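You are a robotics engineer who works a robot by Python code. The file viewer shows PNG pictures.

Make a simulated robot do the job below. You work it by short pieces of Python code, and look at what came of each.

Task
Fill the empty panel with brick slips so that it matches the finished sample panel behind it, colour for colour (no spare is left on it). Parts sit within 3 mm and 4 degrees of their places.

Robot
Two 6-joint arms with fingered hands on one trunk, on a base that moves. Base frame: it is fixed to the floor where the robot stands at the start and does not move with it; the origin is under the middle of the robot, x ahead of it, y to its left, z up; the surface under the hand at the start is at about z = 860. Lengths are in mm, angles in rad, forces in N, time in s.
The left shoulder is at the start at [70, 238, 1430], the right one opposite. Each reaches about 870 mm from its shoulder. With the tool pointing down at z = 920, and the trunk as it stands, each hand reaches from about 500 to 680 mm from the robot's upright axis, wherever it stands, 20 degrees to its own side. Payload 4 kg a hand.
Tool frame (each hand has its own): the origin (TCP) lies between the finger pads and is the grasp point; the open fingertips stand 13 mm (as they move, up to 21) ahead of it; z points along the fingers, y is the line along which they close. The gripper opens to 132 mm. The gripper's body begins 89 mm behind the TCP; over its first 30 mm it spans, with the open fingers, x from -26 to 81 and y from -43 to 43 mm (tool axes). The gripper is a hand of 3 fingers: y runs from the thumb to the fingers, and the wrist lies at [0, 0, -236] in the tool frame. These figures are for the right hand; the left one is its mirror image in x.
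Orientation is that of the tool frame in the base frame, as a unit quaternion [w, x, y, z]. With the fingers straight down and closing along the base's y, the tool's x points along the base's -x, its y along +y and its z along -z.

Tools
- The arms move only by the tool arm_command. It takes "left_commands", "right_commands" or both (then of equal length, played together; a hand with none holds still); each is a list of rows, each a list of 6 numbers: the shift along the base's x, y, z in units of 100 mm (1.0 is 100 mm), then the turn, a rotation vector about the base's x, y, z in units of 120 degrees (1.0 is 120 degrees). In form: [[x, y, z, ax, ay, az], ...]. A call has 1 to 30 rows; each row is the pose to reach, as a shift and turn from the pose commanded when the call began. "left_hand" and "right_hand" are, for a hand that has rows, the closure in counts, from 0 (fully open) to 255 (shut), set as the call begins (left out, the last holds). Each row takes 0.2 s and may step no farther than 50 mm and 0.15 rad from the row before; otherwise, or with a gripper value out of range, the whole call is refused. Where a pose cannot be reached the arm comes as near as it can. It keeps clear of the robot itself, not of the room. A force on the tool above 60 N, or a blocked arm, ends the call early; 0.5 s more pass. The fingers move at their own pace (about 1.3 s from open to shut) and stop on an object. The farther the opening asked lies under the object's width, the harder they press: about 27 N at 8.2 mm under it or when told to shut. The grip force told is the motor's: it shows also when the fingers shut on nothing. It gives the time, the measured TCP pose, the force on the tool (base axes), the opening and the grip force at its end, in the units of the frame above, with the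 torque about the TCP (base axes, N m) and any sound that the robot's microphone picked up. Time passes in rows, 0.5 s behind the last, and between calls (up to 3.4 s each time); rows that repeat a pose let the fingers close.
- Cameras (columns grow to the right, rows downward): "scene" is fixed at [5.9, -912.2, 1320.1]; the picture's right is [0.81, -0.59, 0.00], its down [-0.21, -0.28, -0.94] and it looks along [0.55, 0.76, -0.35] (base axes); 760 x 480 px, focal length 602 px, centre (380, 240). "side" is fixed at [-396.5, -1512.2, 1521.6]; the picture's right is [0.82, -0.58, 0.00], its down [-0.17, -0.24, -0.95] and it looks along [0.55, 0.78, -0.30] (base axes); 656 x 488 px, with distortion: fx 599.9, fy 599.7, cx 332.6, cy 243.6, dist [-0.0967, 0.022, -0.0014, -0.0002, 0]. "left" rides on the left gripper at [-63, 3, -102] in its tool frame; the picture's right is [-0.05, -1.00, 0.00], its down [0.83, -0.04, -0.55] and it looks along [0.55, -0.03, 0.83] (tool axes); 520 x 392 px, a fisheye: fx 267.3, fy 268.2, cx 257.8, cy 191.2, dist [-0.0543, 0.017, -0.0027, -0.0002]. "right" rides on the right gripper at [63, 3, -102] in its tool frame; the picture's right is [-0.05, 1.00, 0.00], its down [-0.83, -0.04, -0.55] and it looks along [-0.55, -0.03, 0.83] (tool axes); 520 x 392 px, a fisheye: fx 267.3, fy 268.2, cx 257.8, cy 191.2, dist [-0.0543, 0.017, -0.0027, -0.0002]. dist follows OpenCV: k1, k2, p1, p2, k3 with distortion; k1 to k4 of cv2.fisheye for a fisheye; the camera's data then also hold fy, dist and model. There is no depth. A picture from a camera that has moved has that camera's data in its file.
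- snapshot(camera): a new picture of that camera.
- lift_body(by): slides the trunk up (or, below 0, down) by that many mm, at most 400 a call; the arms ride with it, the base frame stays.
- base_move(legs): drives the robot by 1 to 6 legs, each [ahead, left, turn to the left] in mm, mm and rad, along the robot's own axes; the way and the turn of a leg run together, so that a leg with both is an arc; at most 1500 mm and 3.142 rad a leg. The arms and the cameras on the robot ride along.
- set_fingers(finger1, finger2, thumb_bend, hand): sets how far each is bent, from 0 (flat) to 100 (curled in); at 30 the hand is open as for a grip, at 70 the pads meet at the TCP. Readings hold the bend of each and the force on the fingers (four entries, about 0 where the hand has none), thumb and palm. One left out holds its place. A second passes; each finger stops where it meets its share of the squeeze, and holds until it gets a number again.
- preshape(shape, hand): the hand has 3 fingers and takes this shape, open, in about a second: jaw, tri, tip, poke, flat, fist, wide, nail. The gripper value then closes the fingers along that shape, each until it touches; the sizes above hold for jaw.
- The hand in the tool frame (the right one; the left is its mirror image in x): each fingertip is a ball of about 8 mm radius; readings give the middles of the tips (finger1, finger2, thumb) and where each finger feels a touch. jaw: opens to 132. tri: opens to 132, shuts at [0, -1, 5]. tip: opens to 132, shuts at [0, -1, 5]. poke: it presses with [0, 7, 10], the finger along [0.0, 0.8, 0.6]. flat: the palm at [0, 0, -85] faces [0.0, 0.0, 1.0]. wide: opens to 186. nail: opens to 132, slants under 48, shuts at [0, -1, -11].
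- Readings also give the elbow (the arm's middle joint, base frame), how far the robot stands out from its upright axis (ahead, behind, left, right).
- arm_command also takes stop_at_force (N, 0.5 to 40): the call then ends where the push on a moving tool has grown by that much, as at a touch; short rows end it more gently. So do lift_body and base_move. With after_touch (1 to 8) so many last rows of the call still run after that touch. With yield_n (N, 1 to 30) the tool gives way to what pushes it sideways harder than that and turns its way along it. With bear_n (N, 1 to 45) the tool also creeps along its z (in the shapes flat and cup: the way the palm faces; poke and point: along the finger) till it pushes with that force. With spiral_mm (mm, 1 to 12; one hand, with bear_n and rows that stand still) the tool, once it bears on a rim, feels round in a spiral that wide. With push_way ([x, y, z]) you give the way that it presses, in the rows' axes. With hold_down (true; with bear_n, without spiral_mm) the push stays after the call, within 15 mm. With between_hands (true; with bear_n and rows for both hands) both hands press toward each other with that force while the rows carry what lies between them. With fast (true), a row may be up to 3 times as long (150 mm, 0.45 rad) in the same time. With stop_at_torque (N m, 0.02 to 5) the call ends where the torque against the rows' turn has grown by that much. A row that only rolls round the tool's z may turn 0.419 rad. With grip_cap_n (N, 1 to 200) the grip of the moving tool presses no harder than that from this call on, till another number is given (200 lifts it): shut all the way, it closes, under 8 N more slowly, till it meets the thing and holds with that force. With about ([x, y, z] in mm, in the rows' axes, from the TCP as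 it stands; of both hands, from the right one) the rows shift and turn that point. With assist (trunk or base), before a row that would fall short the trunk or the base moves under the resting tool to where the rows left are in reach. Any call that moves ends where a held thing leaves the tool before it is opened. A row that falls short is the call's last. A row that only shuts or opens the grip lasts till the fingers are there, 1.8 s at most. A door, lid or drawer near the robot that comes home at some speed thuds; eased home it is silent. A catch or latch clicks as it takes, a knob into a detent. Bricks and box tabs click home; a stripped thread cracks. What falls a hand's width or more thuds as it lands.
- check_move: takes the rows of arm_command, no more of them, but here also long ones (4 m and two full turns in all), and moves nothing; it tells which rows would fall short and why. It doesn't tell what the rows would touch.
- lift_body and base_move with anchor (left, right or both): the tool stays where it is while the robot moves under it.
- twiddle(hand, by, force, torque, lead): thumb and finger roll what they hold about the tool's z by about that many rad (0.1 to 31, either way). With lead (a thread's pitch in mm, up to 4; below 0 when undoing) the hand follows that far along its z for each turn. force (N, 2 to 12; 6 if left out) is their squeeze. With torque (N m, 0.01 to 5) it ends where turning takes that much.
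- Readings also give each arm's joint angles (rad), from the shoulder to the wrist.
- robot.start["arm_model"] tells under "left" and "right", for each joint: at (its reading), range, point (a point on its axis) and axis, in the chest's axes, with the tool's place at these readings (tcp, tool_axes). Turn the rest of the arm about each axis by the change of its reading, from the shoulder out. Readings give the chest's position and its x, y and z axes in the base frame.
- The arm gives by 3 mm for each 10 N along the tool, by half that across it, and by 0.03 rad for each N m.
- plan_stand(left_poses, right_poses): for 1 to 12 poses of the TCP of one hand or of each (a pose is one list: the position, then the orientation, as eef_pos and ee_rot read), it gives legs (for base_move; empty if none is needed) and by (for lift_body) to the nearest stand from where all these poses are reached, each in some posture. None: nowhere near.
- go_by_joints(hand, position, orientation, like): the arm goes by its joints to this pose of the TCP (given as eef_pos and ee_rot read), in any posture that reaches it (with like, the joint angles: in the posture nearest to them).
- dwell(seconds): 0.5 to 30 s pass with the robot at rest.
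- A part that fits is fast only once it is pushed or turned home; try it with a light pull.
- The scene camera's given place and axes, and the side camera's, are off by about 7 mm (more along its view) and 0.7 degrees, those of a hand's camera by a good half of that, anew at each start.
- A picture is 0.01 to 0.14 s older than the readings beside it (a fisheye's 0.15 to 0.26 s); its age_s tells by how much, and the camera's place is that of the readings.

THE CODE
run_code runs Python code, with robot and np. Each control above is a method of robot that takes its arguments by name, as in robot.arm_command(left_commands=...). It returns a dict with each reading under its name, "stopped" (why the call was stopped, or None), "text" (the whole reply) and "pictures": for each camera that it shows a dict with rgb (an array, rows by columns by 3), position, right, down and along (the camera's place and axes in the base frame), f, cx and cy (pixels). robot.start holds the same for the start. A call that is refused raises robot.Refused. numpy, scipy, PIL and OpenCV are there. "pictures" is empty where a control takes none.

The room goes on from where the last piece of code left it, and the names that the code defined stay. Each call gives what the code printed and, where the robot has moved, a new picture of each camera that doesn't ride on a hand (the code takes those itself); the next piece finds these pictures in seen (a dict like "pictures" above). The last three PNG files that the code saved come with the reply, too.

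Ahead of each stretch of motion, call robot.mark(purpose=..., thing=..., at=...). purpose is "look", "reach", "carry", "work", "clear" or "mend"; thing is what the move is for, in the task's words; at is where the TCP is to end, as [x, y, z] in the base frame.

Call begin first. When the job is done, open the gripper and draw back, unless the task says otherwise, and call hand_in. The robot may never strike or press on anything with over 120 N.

Request:
begin()

```text
The code runs in /workdir/runs/start0.
t: 0.0
left_eef_pos: [655.8, 238.0, 1004.0]
left_ee_rot: [-0.001, 0.0, 1.0, 0.0]
left_force: [-0.5, 0.8, 0.2]
left_torque: [0.0, 0.02, -0.02]
left_finger_gap: 132.0
left_grasp_force: 0.0
left_shape: jaw
left_bend: [30.0, 30.0, 30.0]
left_finger forces: [0.0, 0.0, 0.1, 0.0, 0.0, 0.1]
left_fingertips: [[-12.2, 73.8, 4.9], [11.7, 73.6, 4.9], [0.4, -75.9, 4.0]]
left_joint angles: [0.883, 0.0, 0.0, 0.761, 0.0, -1.642, 1.571]
left_elbow: [337.2, 233.6, 1248.5]
right_eef_pos: [417.9, -440.4, 1186.1]
right_ee_rot: [0.001, 0.0, 1.0, 0.0]
right_force: [0.8, -0.3, 0.3]
right_torque: [-0.02, 0.02, 0.0]
right_finger_gap: 131.8
right_grasp_force: 0.0
right_shape: jaw
right_bend: [30.0, 30.0, 30.0]
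right_finger forces: [0.0, 0.0, 0.0, 0.0, 0.0, 0.1]
right_fingertips: [[11.7, 74.6, 4.9], [-12.3, 74.5, 4.7], [-0.2, -75.2, 4.3]]
right_joint angles: [-0.284, 2.0, 0.0, 1.983, -1.288, 1.14, 1.983]
right_elbow: [135.9, -528.2, 1547.2]
trunk travel left (down, up): [-875.0, 65.0]
robot x, y, heading: [1.7, 1.5, -0.001]
stands out: [744.0, 235.0, 320.0, 607.0]
chest position: [4.0, -2.4, 1429.9]
chest axes: [[1.0, 0.0, -0.0029], [0.0, 1.0, 0.001], [0.0029, -0.001, 1.0]]
at 0 s; pictures: scene, side
```

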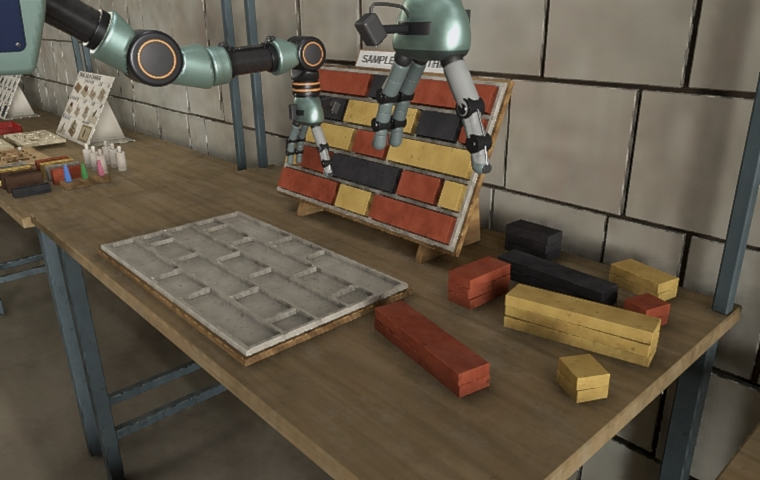

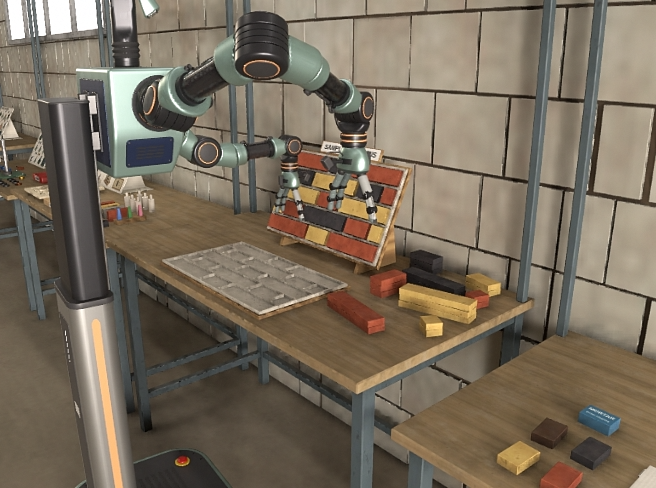

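```python
from PIL import Image
import cv2
print(robot.start.keys())
print(robot.start['arm_model'])
pics={}
for c in ['scene','side','left','right']:
    r=robot.snapshot(camera=c)
    p=r['pictures'][c]
    pics[c]=p
    print(c,{k:v for k,v in p.items() if k!='rgb'})
def save(img,name,s=1):
    im=Image.fromarray(img)
    if s!=1: im=im.resize((int(im.width*s),int(im.height*s)),Image.BICUBIC)
    im.save(name)
save(pics['left']['rgb'],'l.png',2)
save(pics['right']['rgb'],'r.png',2)
save(pics['scene']['rgb'],'s.png',2)
```

```text
dict_keys(['stopped', 'text', 't', 'left_eef_pos', 'left_ee_rot', 'left_force', 'left_torque', 'left_finger_gap', 'left_grasp_force', 'left_shape', 'left_bend', 'left_finger forces', 'left_fingertips', 'left_joint angles', 'left_elbow', 'right_eef_pos', 'right_ee_rot', 'right_force', 'right_torque', 'right_finger_gap', 'right_grasp_force', 'right_shape', 'right_bend', 'right_finger forces', 'right_fingertips', 'right_joint angles', 'right_elbow', 'trunk travel left (down, up)', 'robot x, y, heading', 'stands out', 'chest position', 'chest axes', 'pictures', 'arm_model'])
{'left': {'at': [0.88261, -0.00035, 0.0, 0.76166, -0.00087, -1.64253, 1.5701], 'range': [[-1.15192, 2.96706], [-0.40143, 2.56563], [0.0, 0.0], [0.03491, 2.51327], [-2.86234, 2.86234], [-2.00713, 2.00713], [-3.00197, 3.00197]], 'point': [[65.9, 169.3, 0.5], [65.9, 239.1, 0.4], [140.4, 239.0, -60.5], [333.0, 238.8, -179.3], [436.0, 238.7, -201.5], [649.9, 238.7, -185.1], [650.1, 238.7, -240.1]], 'axis': [[0.0, -1.0, 0.001], [0.6329, 0.0008, 0.7742], [0.0, 0.0, 0.0], [-0.0003, -1.0, 0.0012], [-0.9971, 0.0002, -0.0762], [-0.0002, -1.0, 0.0004], [-0.0046, 0.0004, 1.0]], 'slides': [False, False, False, False, False, False, False], 'tcp': [650.9, 238.6, -421.4], 'tool_axes': [[-1.0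, 0.0009, -0.0046], [0.0009, 1.0, -0.0004], [0.0046, -0.0004, -1.0]]}, 'right': {'at': [-0.28431, 1.9998, 0.0, 1.98217, -1.28875, 1.139, 1.98269], 'range': [[-1.15192, 2.96706], [-0.40143, 2.56563], [0.0, 0.0], [0.03491, 2.51327], [-2.86234, 2.86234], [-2.00713, 2.00713], [-3.00197, 3.00197]], 'point': [[65.9, -166.5, 0.8], [65.9, -236.3, 0.9], [77.0, -323.7, 39.4], [131.7, -527.6, 120.9], [230.6, -515.9, 86.7], [409.6, -438.0, -2.3], [409.8, -438.1, -57.3]], 'axis': [[0.0, -1.0, 0.001], [-0.9606, 0.0003, 0.2778], [0.0, 0.0, 0.0], [0.2527, 0.4169, 0.8731], [0.8343, 0.3632, -0.4148], [-0.4004, 0.9163, -0.0029], [0.0049, -0.0011, -1.0]], 'slides': [False, False, False, False, False, False, False], 'tcp': [410.7, -438.3, -238.6], 'tool_axes': [[-1.0, -0.0001, -0.0049], [-0.0001, 1.0, -0.0011], [0.0049, -0.0011, -1.0]]}}
scene {'position': array([   5.9, -912.2, 1320.1]), 'right': array([ 0.807 , -0.5905,  0.    ]), 'down': array([-0.2063, -0.2819, -0.937 ]), 'along': array([ 0.5533,  0.7562, -0.3493]), 'f': 601.9, 'cx': 380.0, 'cy': 240.0, 'age_s': 0.061}
side {'position': array([ -396.5, -1512.2,  1521.6]), 'right': array([ 0.8166, -0.5772,  0.    ]), 'down': array([-0.1732, -0.245 , -0.9539]), 'along': array([ 0.5507,  0.779 , -0.3   ]), 'f': 599.9, 'cx': 332.6, 'cy': 243.6, 'fy': 599.7, 'dist': array([-0.0967,  0.022 , -0.0014, -0.0002,  0.    ]), 'model': 'radial', 'age_s': 0.067}
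left {'position': array([ 721.8,  239.8, 1105.6]), 'right': array([ 0.0519, -0.9987, -0.0013]), 'down': array([-0.831 , -0.0439,  0.5545]), 'along': array([-0.5538, -0.0277, -0.8321]), 'f': 267.3, 'cx': 257.8, 'cy': 191.2, 'fy': 268.2, 'dist': array([-0.0543,  0.017 , -0.0027, -0.0002]), 'model': 'fisheye', 'age_s': 0.171}
right {'position': array([ 355.1, -437.5, 1289.1]), 'right': array([0.0503, 0.9988, 0.0012]), 'down': array([ 0.8321, -0.0426,  0.553 ]), 'along': array([ 0.5523, -0.0268, -0.8332]), 'f': 267.3, 'cx': 257.8, 'cy': 191.2, 'fy': 268.2, 'dist': array([-0.0543,  0.017 , -0.0027, -0.0002]), 'model': 'fisheye', 'age_s': 0.182}
at 0 s; pictures: l.png, r.png, s.png
```

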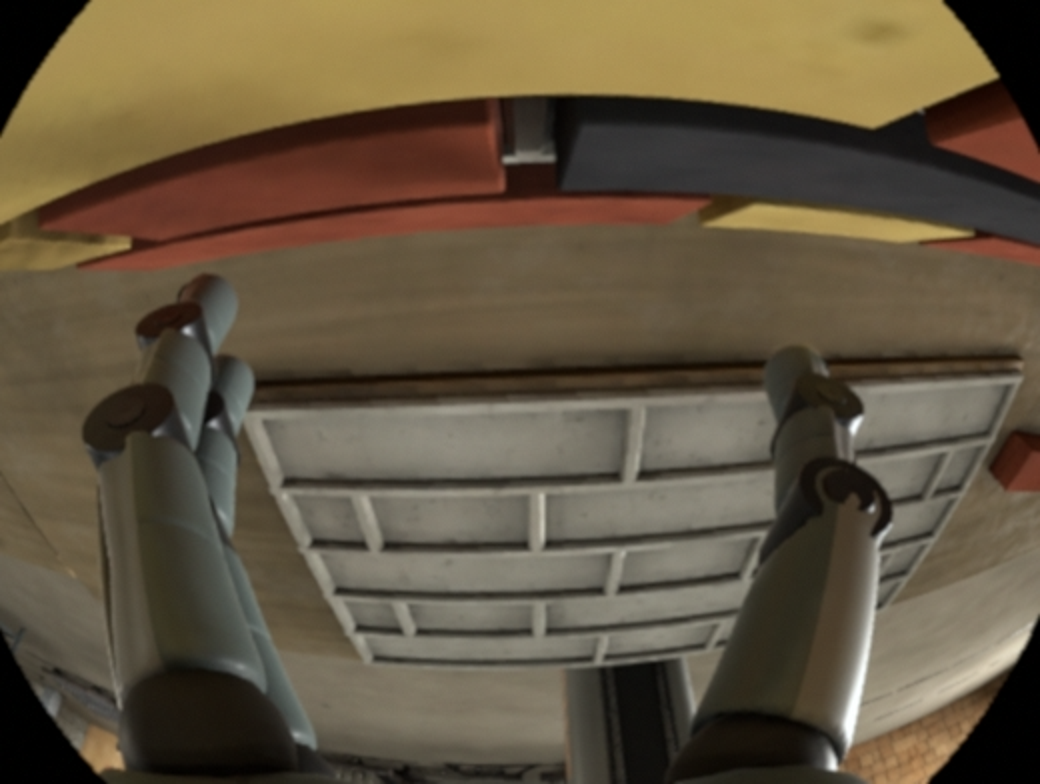

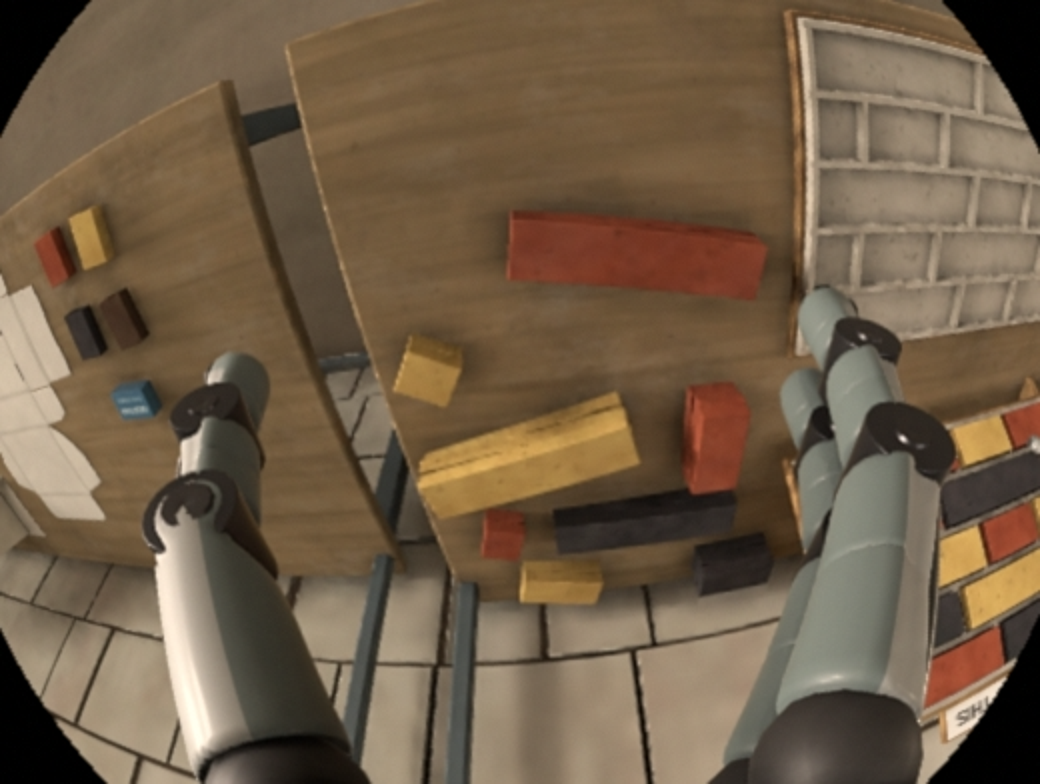

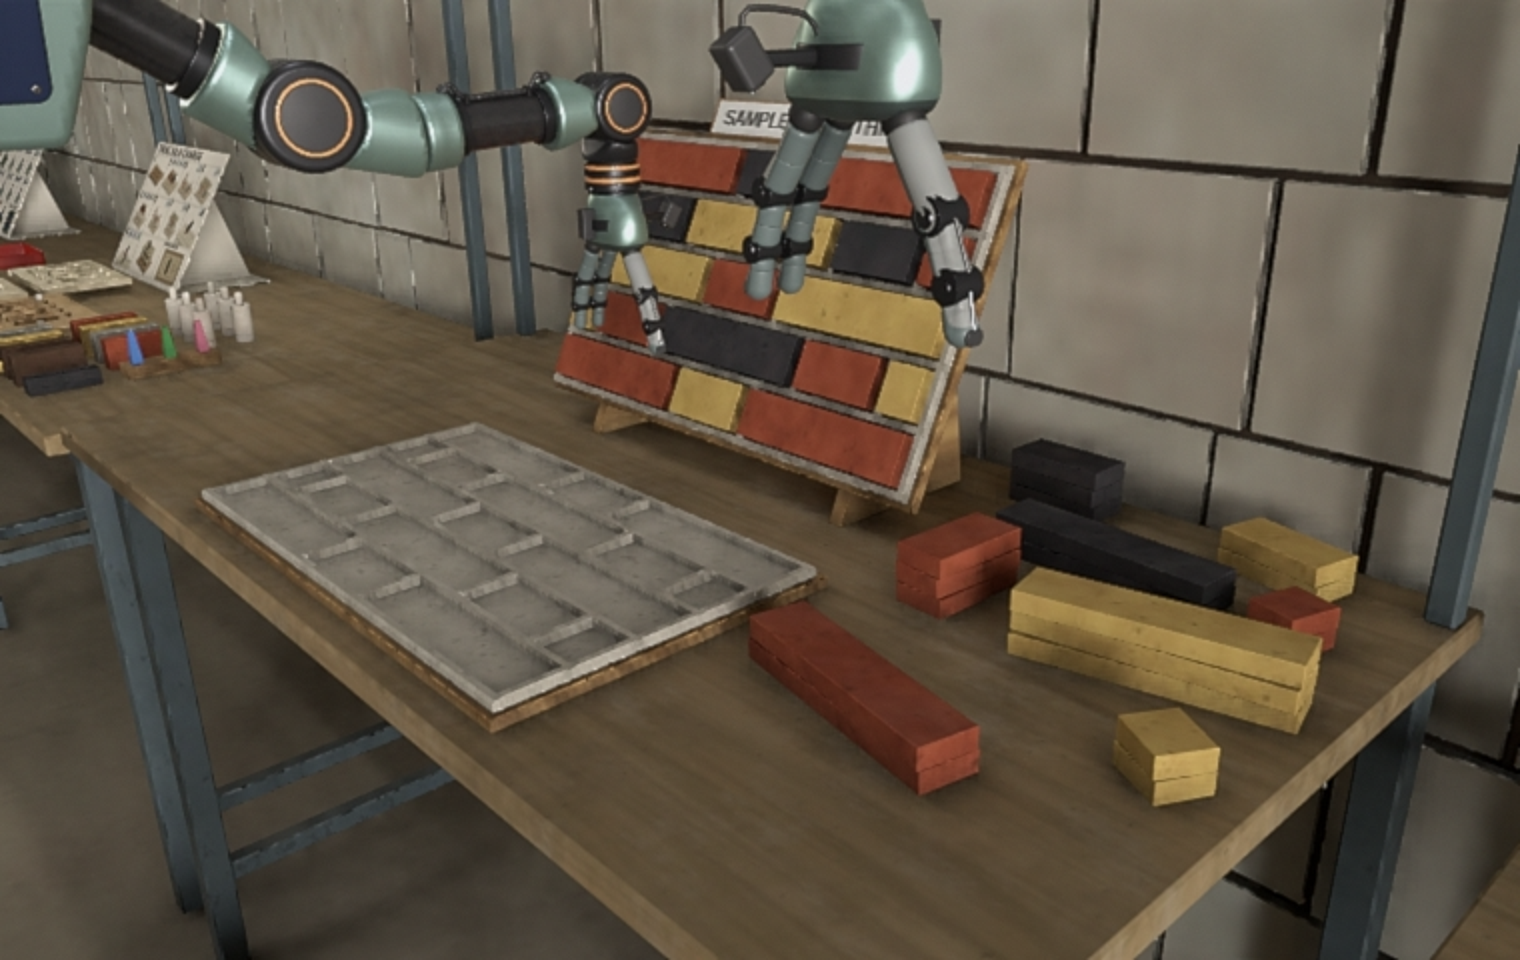

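```python
def crop(img,box,name,s):
    im=Image.fromarray(img).crop(box)
    im=im.resize((int(im.width*s),int(im.height*s)),Image.LANCZOS)
    im.save(name)
def avg(cam,n=6):
    ps=[robot.snapshot(camera=cam)['pictures'][cam] for i in range(n)]
    p=dict(ps[-1]); p['rgb']=np.clip(np.mean([q['rgb'].astype(float) for q in ps],0)+.5,0,255).astype(np.uint8)
    return p
P0={c:avg(c) for c in ['scene','side','left','right']}
crop(P0['scene']['rgb'],(260,40,530,280),'a.png',5)
crop(P0['side']['rgb'],(250,130,430,290),'b.png',7)
crop(P0['scene']['rgb'],(360,200,700,420),'c.png',4.5)
```

```text
at 0 s; pictures: a.png, b.png, c.png
```

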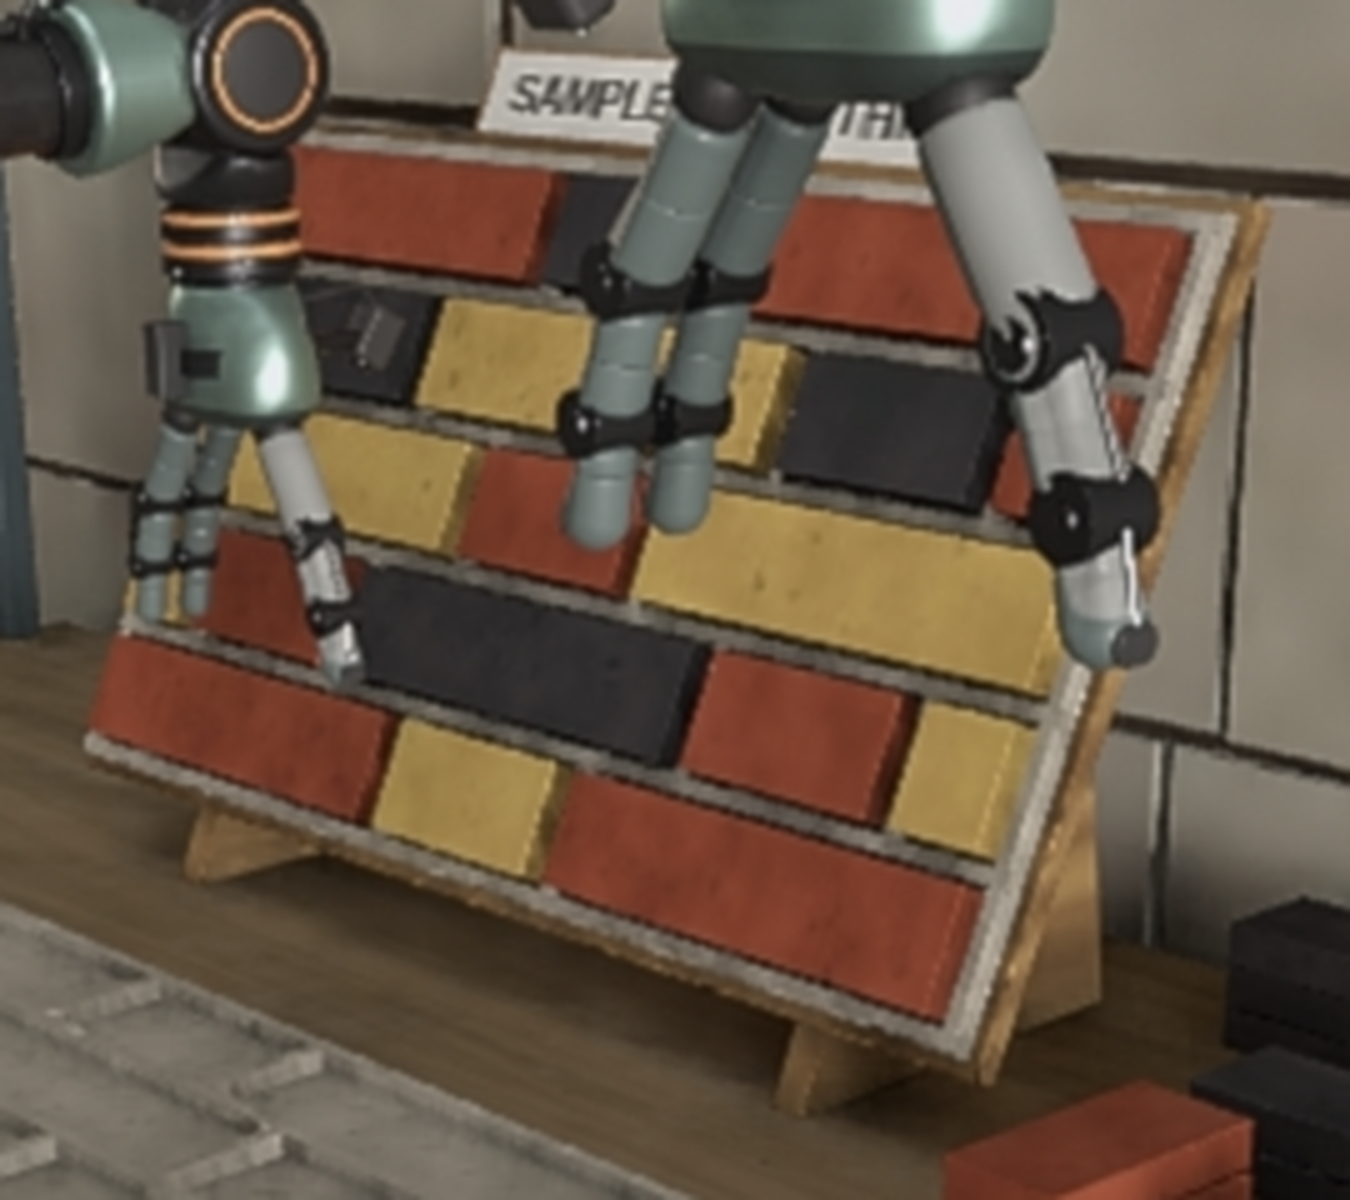

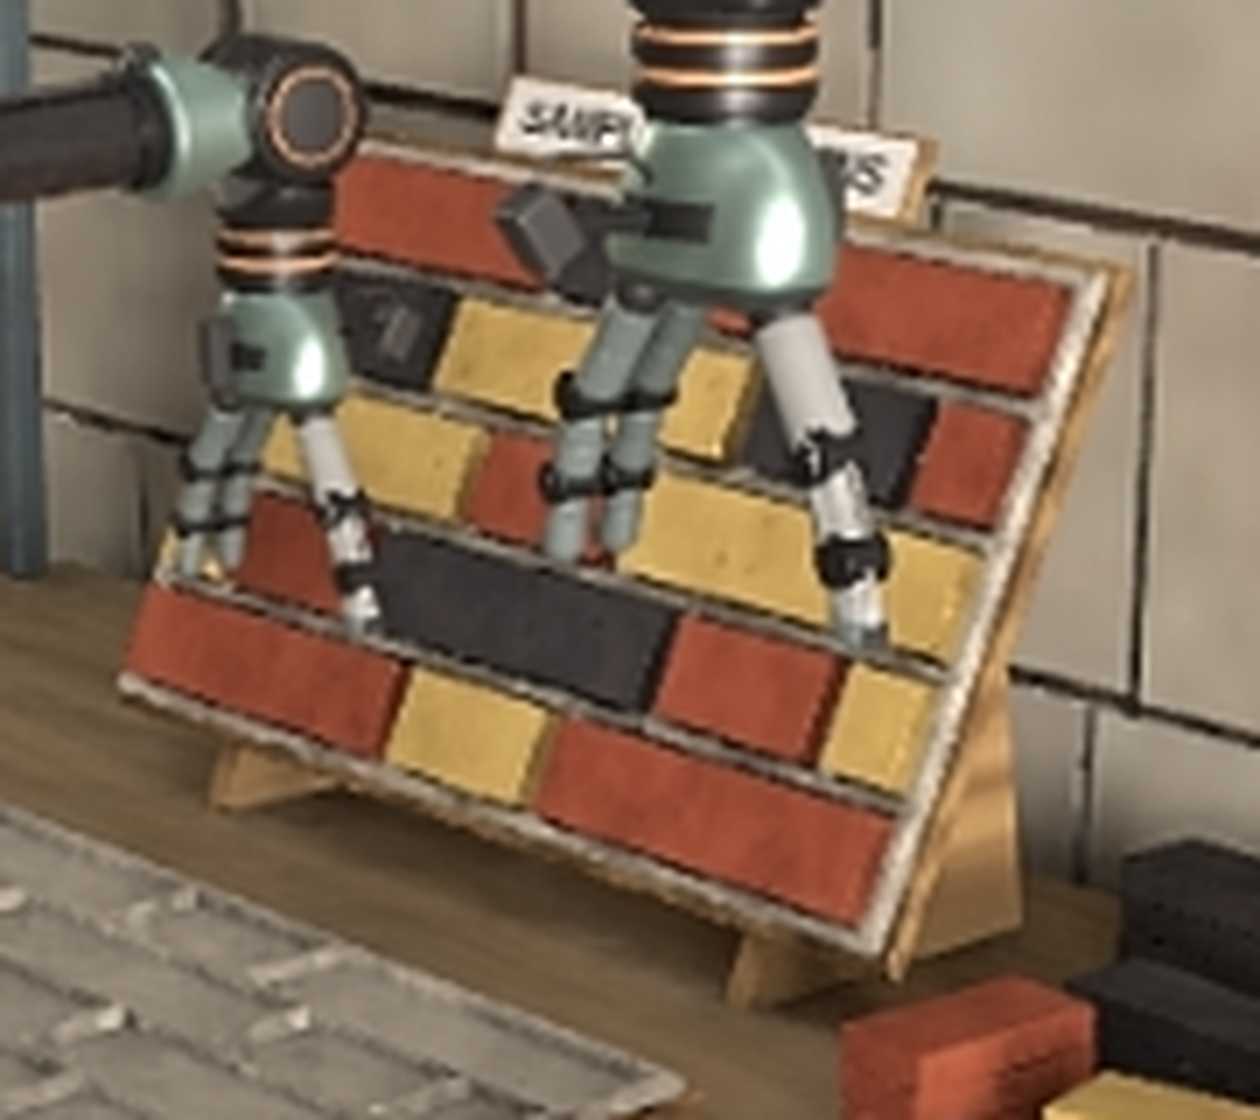

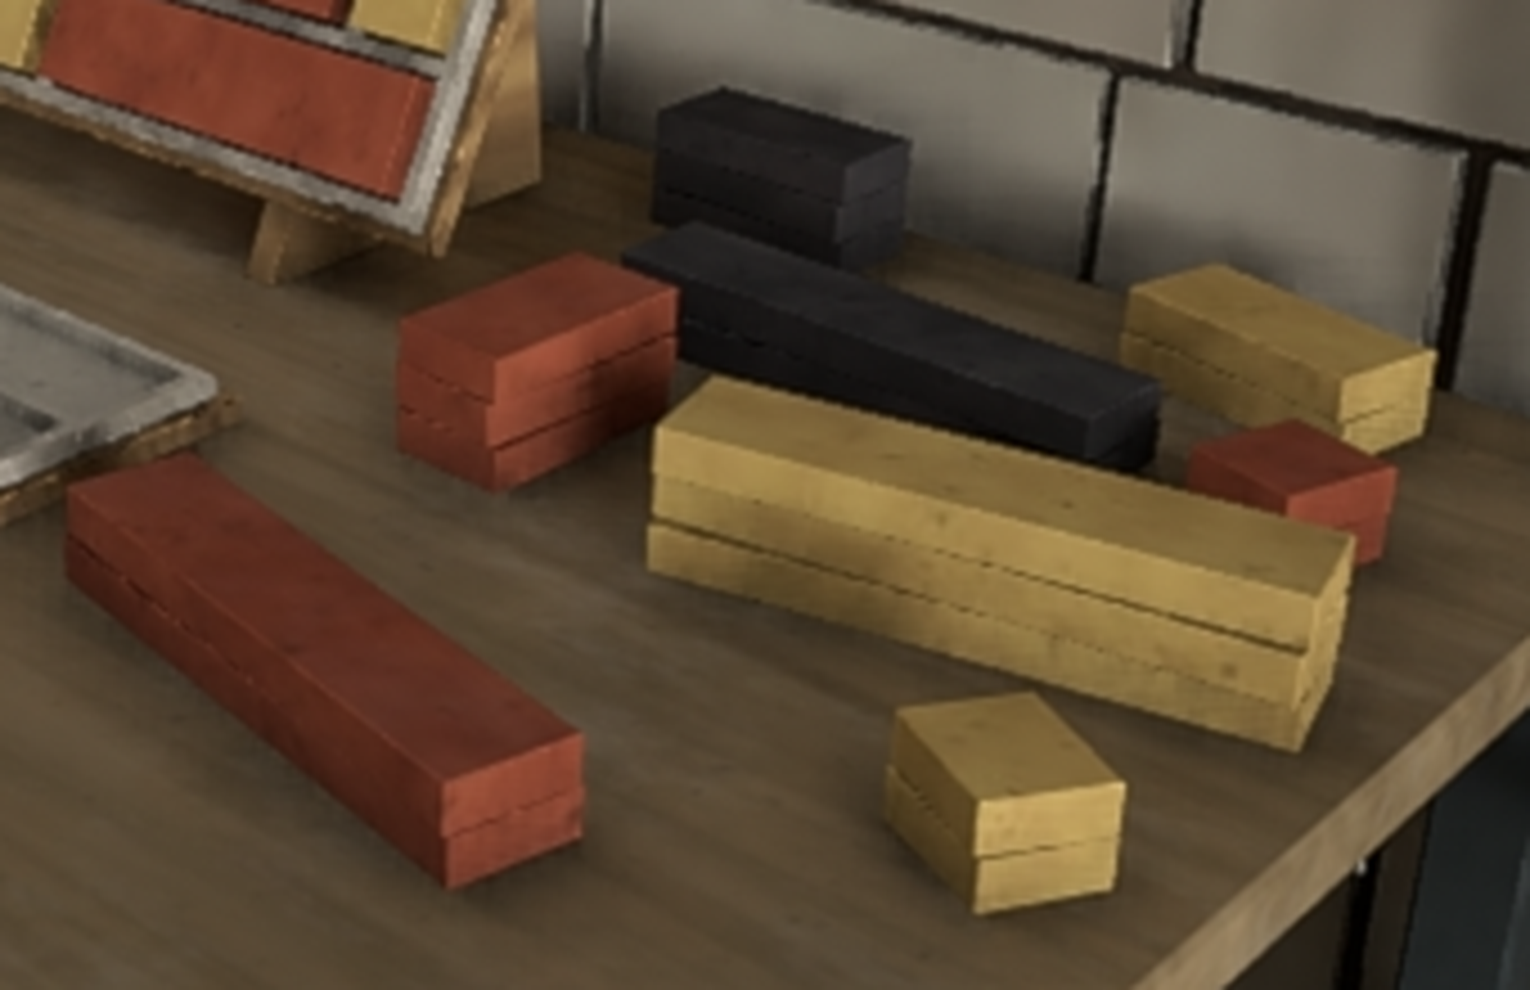

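```python
def ray(p,uv):
    uv=np.atleast_2d(np.array(uv,float))
    K=np.array([[p['f'],0,p['cx']],[0,p.get('fy',p['f']),p['cy']],[0,0,1]])
    m=p.get('model')
    if m=='fisheye':
        xd=(uv[:,0]-K[0,2])/K[0,0]; yd=(uv[:,1]-K[1,2])/K[1,1]
        rd=np.hypot(xd,yd); th=rd.copy(); k=p['dist']
        for i in range(20):
            f=th*(1+k[0]*th**2+k[1]*th**4+k[2]*th**6+k[3]*th**8)-rd
            df=1+3*k[0]*th**2+5*k[1]*th**4+7*k[2]*th**6+9*k[3]*th**8
            th=th-f/df
        s=np.sin(th)/np.maximum(rd,1e-9)
        d=np.c_[xd*s,yd*s,np.cos(th)]
    elif m=='radial':
        n=cv2.undistortPoints(uv.reshape(-1,1,2),K,np.array(p['dist'])).reshape(-1,2); d=np.c_[n,np.ones(len(n))]
    else:
        d=np.c_[(uv[:,0]-K[0,2])/K[0,0],(uv[:,1]-K[1,2])/K[1,1],np.ones(len(uv))]
    R=np.array([p['right'],p['down'],p['along']])
    d=d@R
    return d/np.linalg.norm(d,axis=1,keepdims=True)
def hit(p,uv,z):
    d=ray(p,uv); o=np.array(p['position'])
    t=(z-o[2])/d[:,2]
    return o+d*t[:,None]
def proj(p,X):
    X=np.atleast_2d(np.array(X,float))
    R=np.array([p['right'],p['down'],p['along']])
    c=(X-np.array(p['position']))@R.T
    fx=p['f'];fy=p.get('fy',fx); m=p.get('model')
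    if m=='fisheye':
        r=np.hypot(c[:,0],c[:,1]); th=np.arctan2(r,c[:,2]); k=p['dist']
        td=th*(1+k[0]*th**2+k[1]*th**4+k[2]*th**6+k[3]*th**8)
        s=td/np.maximum(r,1e-9); x=c[:,0]*s;y=c[:,1]*s
    else:
        x=c[:,0]/c[:,2];y=c[:,1]/c[:,2]
        if m=='radial':
            k1,k2,p1,p2,k3=p['dist']; r2=x*x+y*y; g=1+k1*r2+k2*r2**2+k3*r2**3
            x,y=x*g+2*p1*x*y+p2*(r2+2*x*x), y*g+p1*(r2+2*y*y)+2*p2*x*y
    return np.c_[fx*x+p['cx'],fy*y+p['cy']]
def ortho(p,xr,yr,z,s=1.0):
    # top view: up=+x, left=+y
    xs=np.arange(xr[1],xr[0],-1/s); ys=np.arange(yr[1],yr[0],-1/s)
    YY,XX=np.meshgrid(ys,xs)
    uv=proj(p,np.c_[XX.ravel(),YY.ravel(),np.full(XX.size,z)]).astype(np.float32)
    return cv2.remap(p['rgb'],uv[:,0].reshape(XX.shape),uv[:,1].reshape(XX.shape),cv2.INTER_CUBIC)
def grid(img,xr,yr,s,step=100):
    img=img.copy()
    for x in range(int(np.ceil(xr[0]/step))*step,int(xr[1])+1,step):
        r=int((xr[1]-x)*s); cv2.line(img,(0,r),(12,r),(0,255,255),1); cv2.putText(img,str(x),(14,r+4),0,0.4,(0,255,255),1)
    for y in range(int(np.ceil(yr[0]/step))*step,int(yr[1])+1,step):
        c=int((yr[1]-y)*s); cv2.line(img,(c,0),(c,12),(0,255,255),1); cv2.putText(img,str(y),(c-12,24),0,0.4,(0,255,255),1)
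    return img
np.set_printoptions(precision=2,suppress=True,linewidth=160)
xr=(150,1050);yr=(-850,950)
for c,n in [('scene','a.png'),('side','b.png'),('right','c.png')]:
    save(grid(ortho(P0[c],xr,yr,860,0.85),xr,yr,0.85),n)
```

```text
at 0 s; pictures: a.png, b.png, c.png
```

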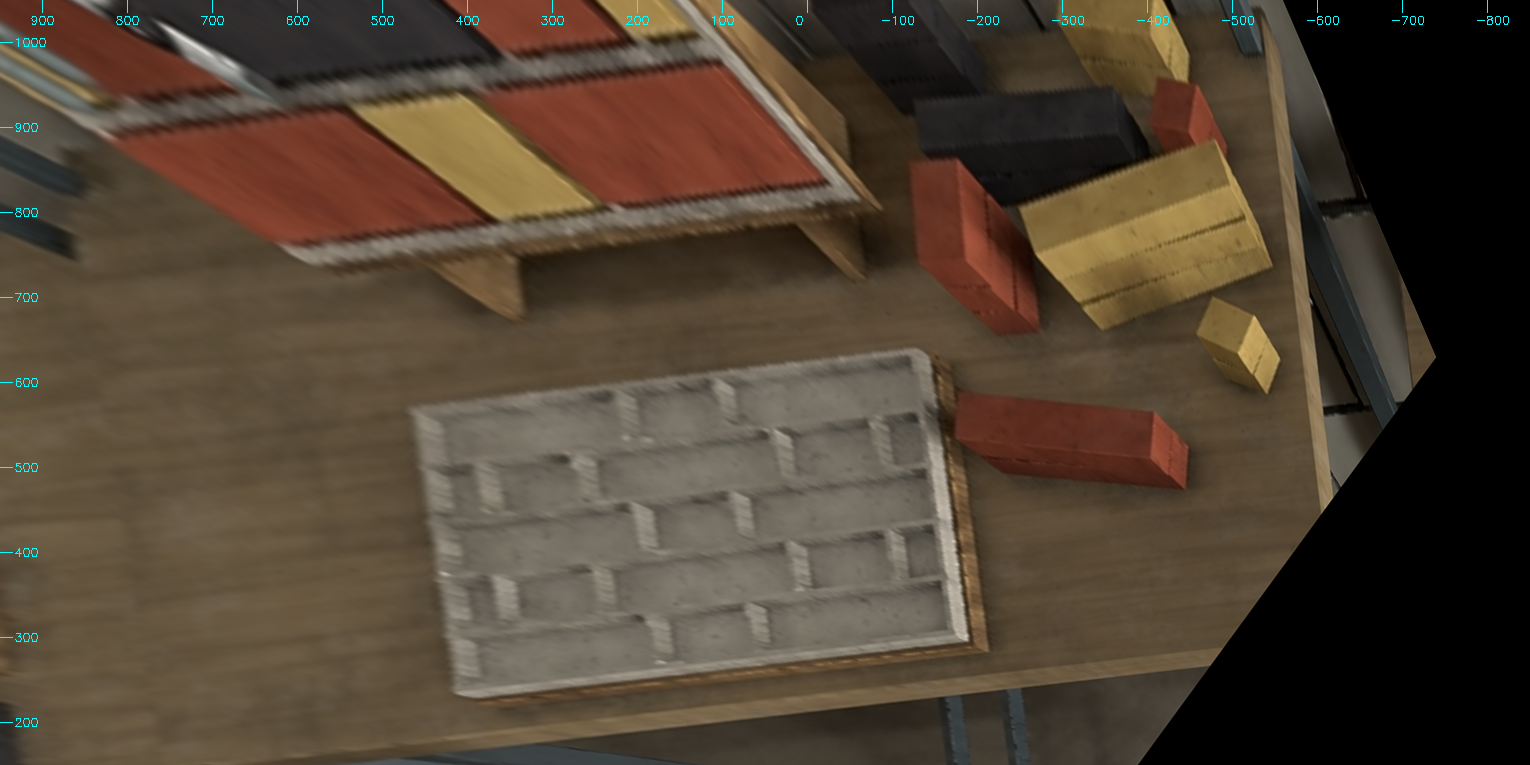

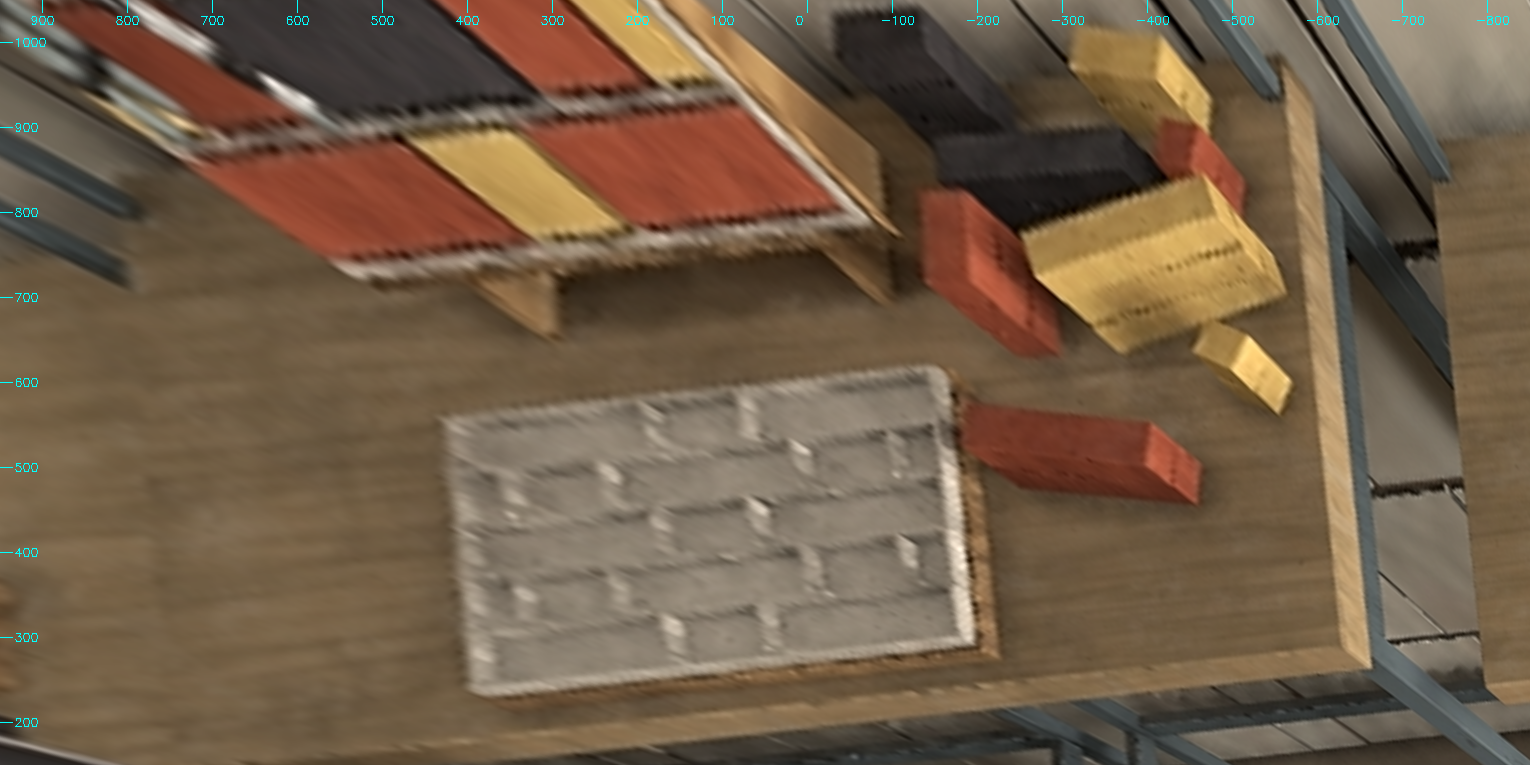

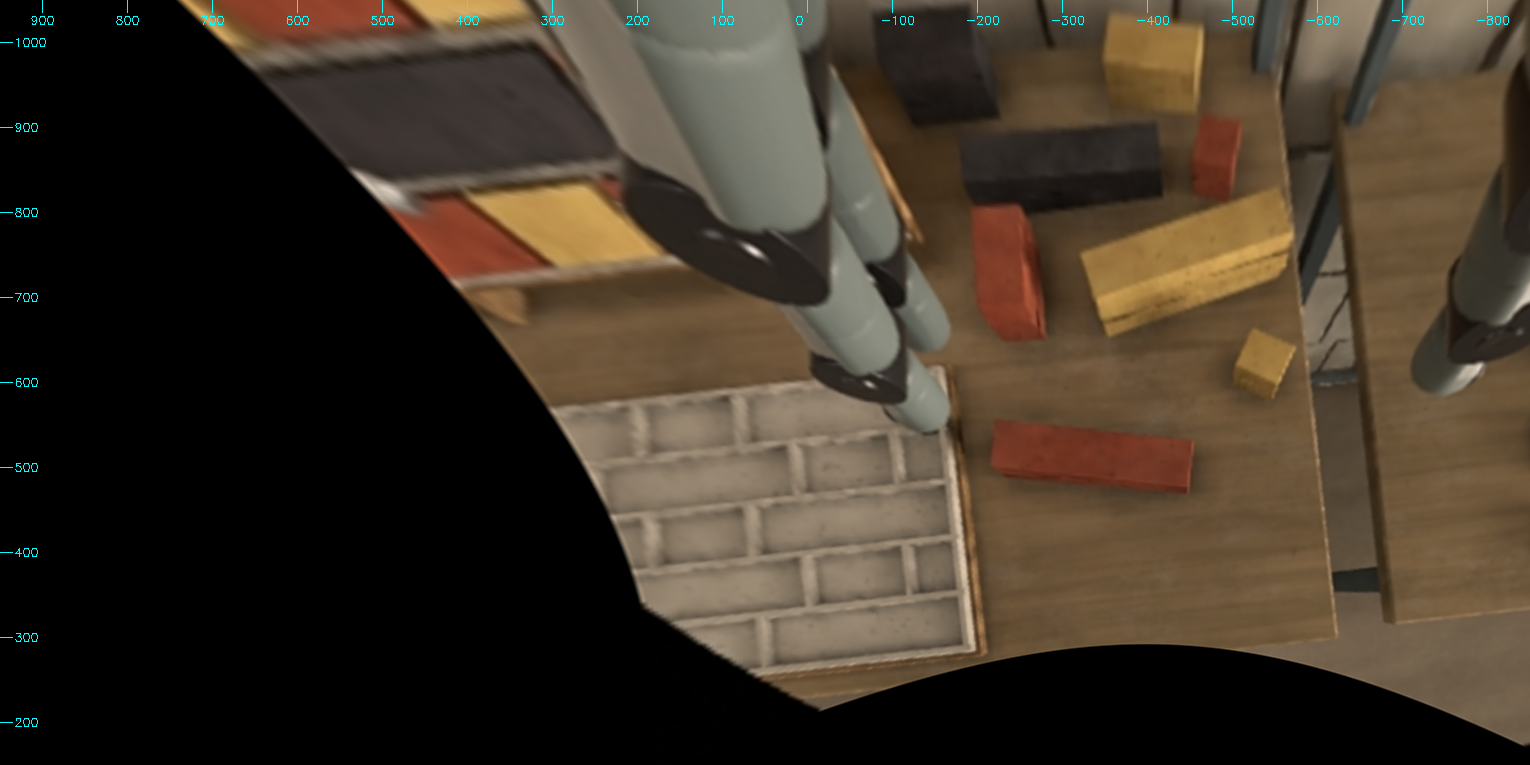

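```python
save(grid(ortho(P0['left'],xr,yr,860,0.85),xr,yr,0.85),'a.png')
crop(P0['side']['rgb'],(0,140,330,488),'b.png',4)
crop(P0['scene']['rgb'],(0,60,340,300),'c.png',4.5)
```

```text
at 0 s; pictures: a.png, b.png, c.png
```

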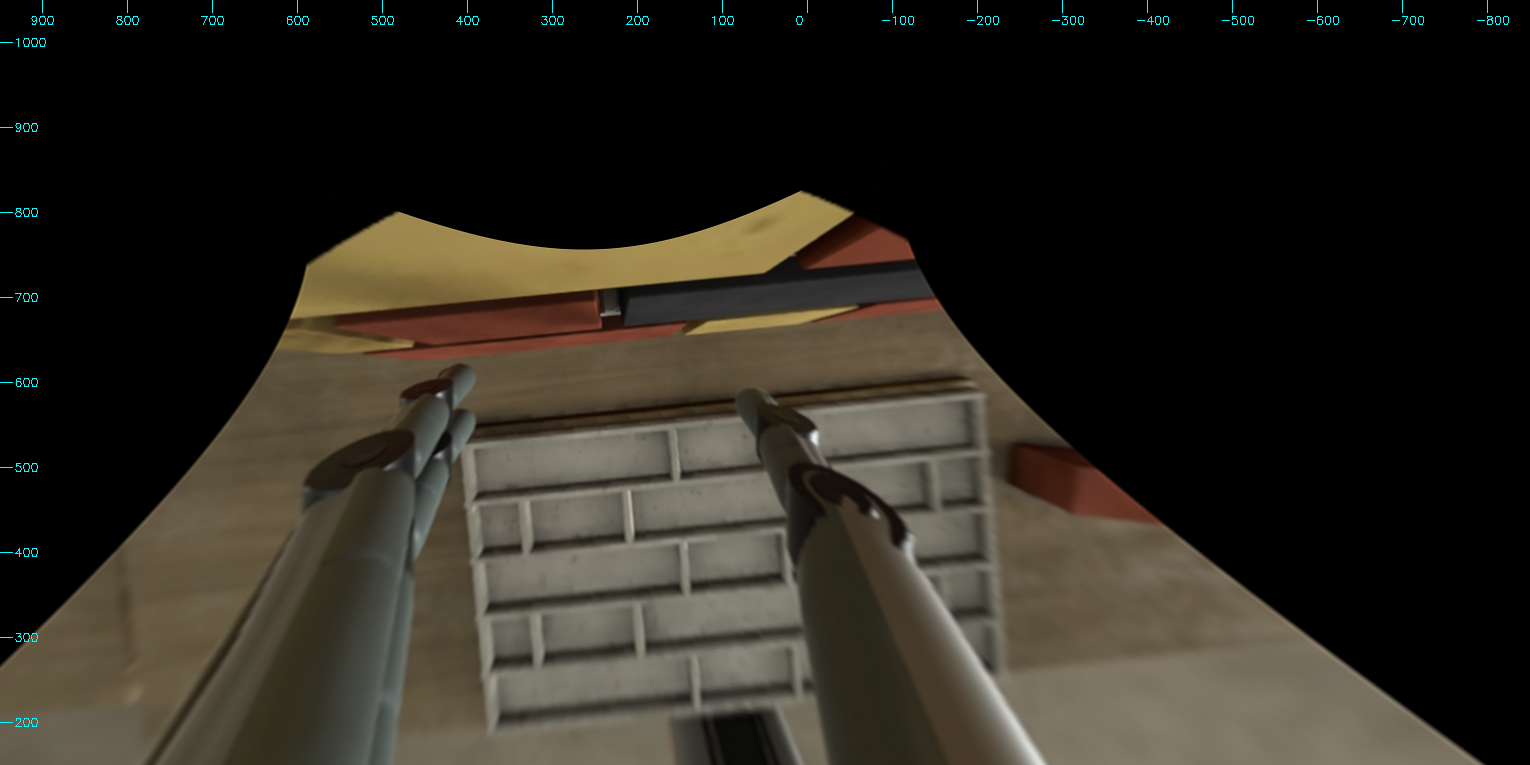

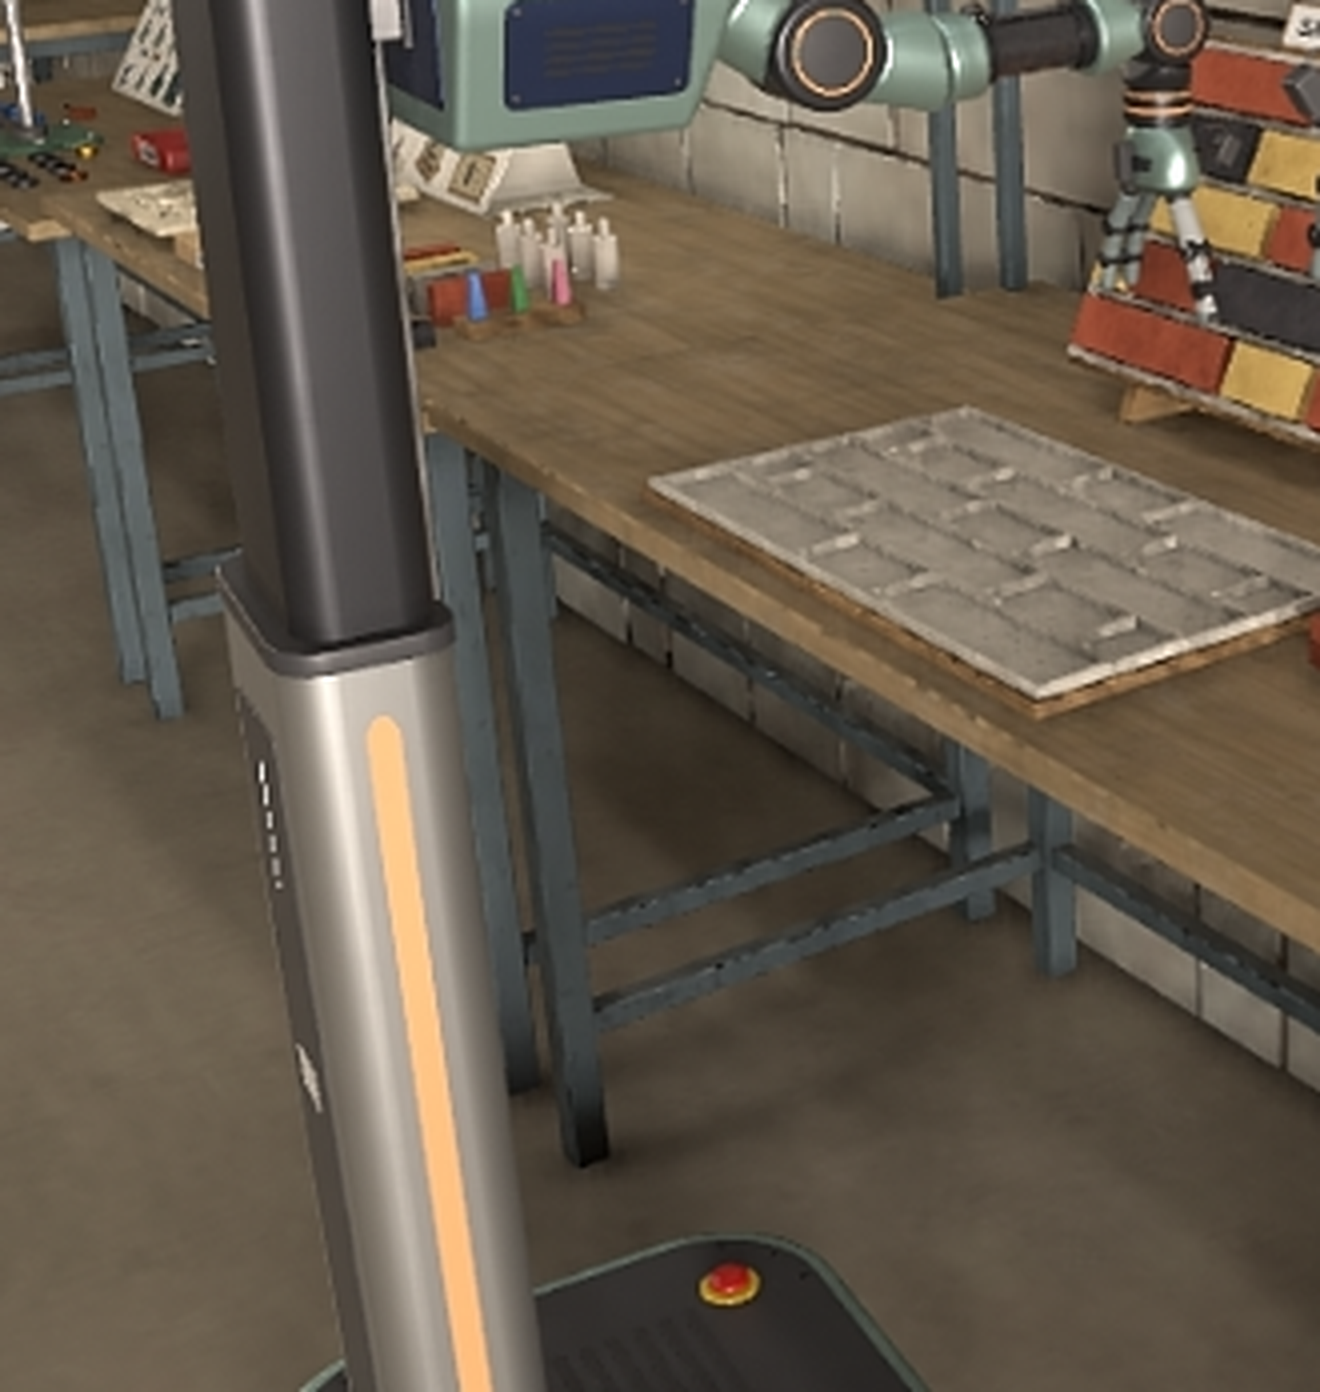

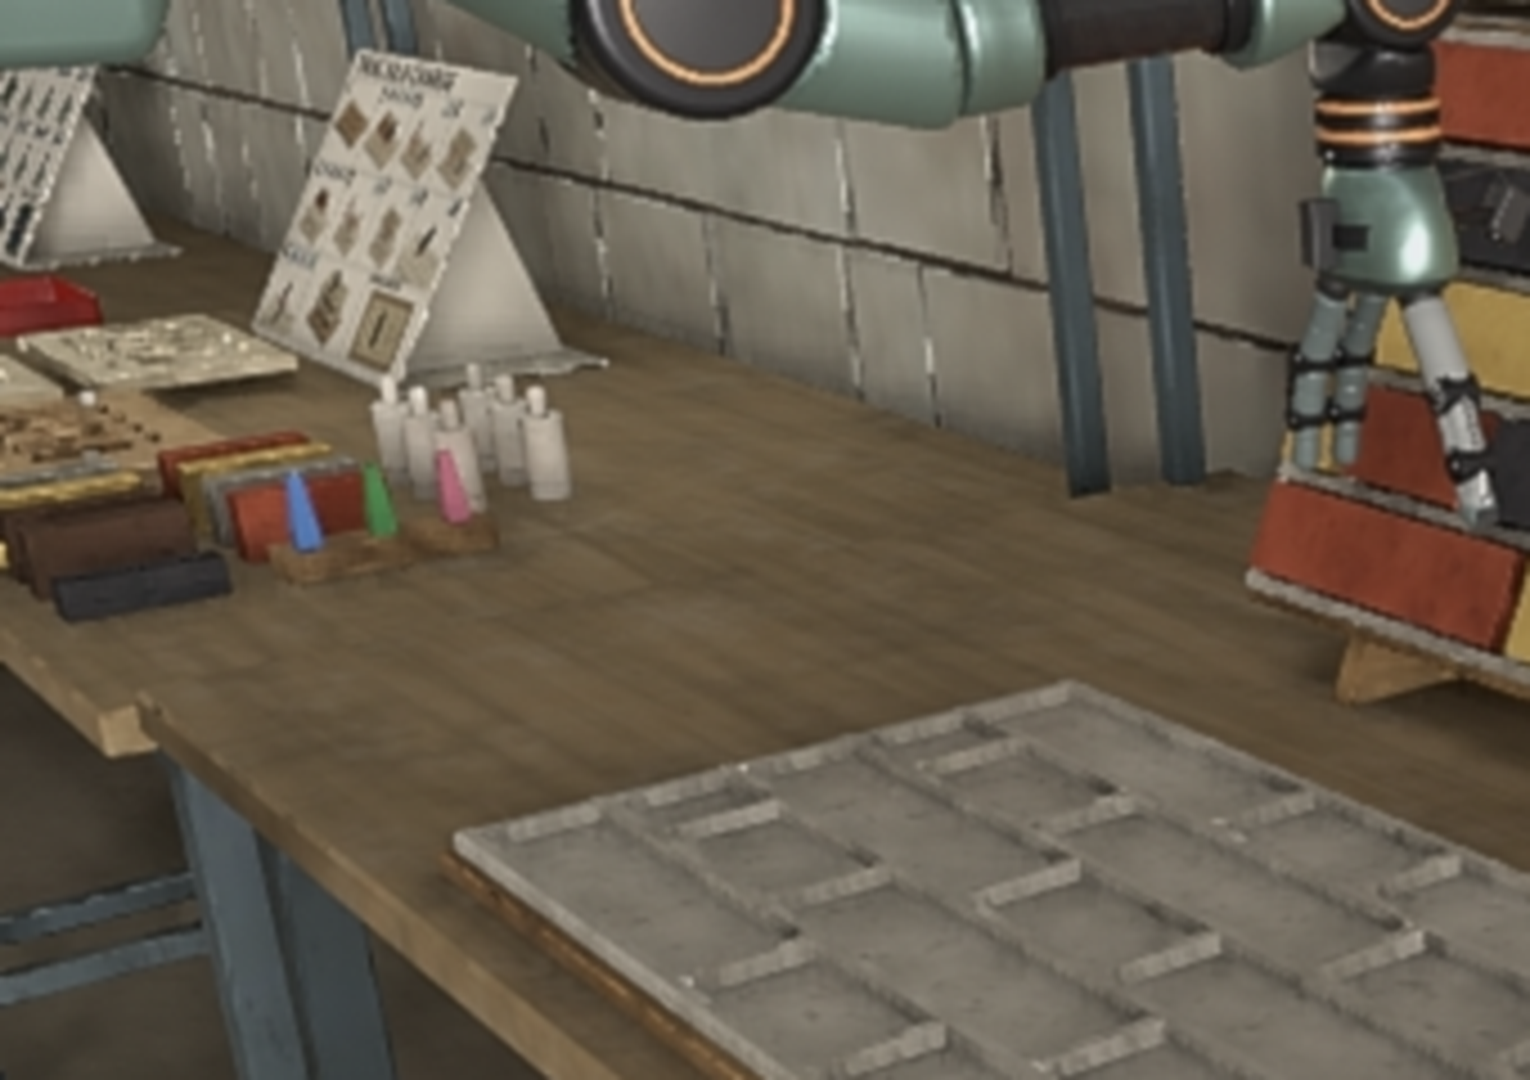

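```python
crop(P0['left']['rgb'],(110,170,400,350),'a.png',5.2)
crop(P0['right']['rgb'],(380,0,520,190),'b.png',6)
crop(P0['scene']['rgb'],(90,200,420,375),'c.png',4.6)
```

```text
at 0 s; pictures: a.png, b.png, c.png
```

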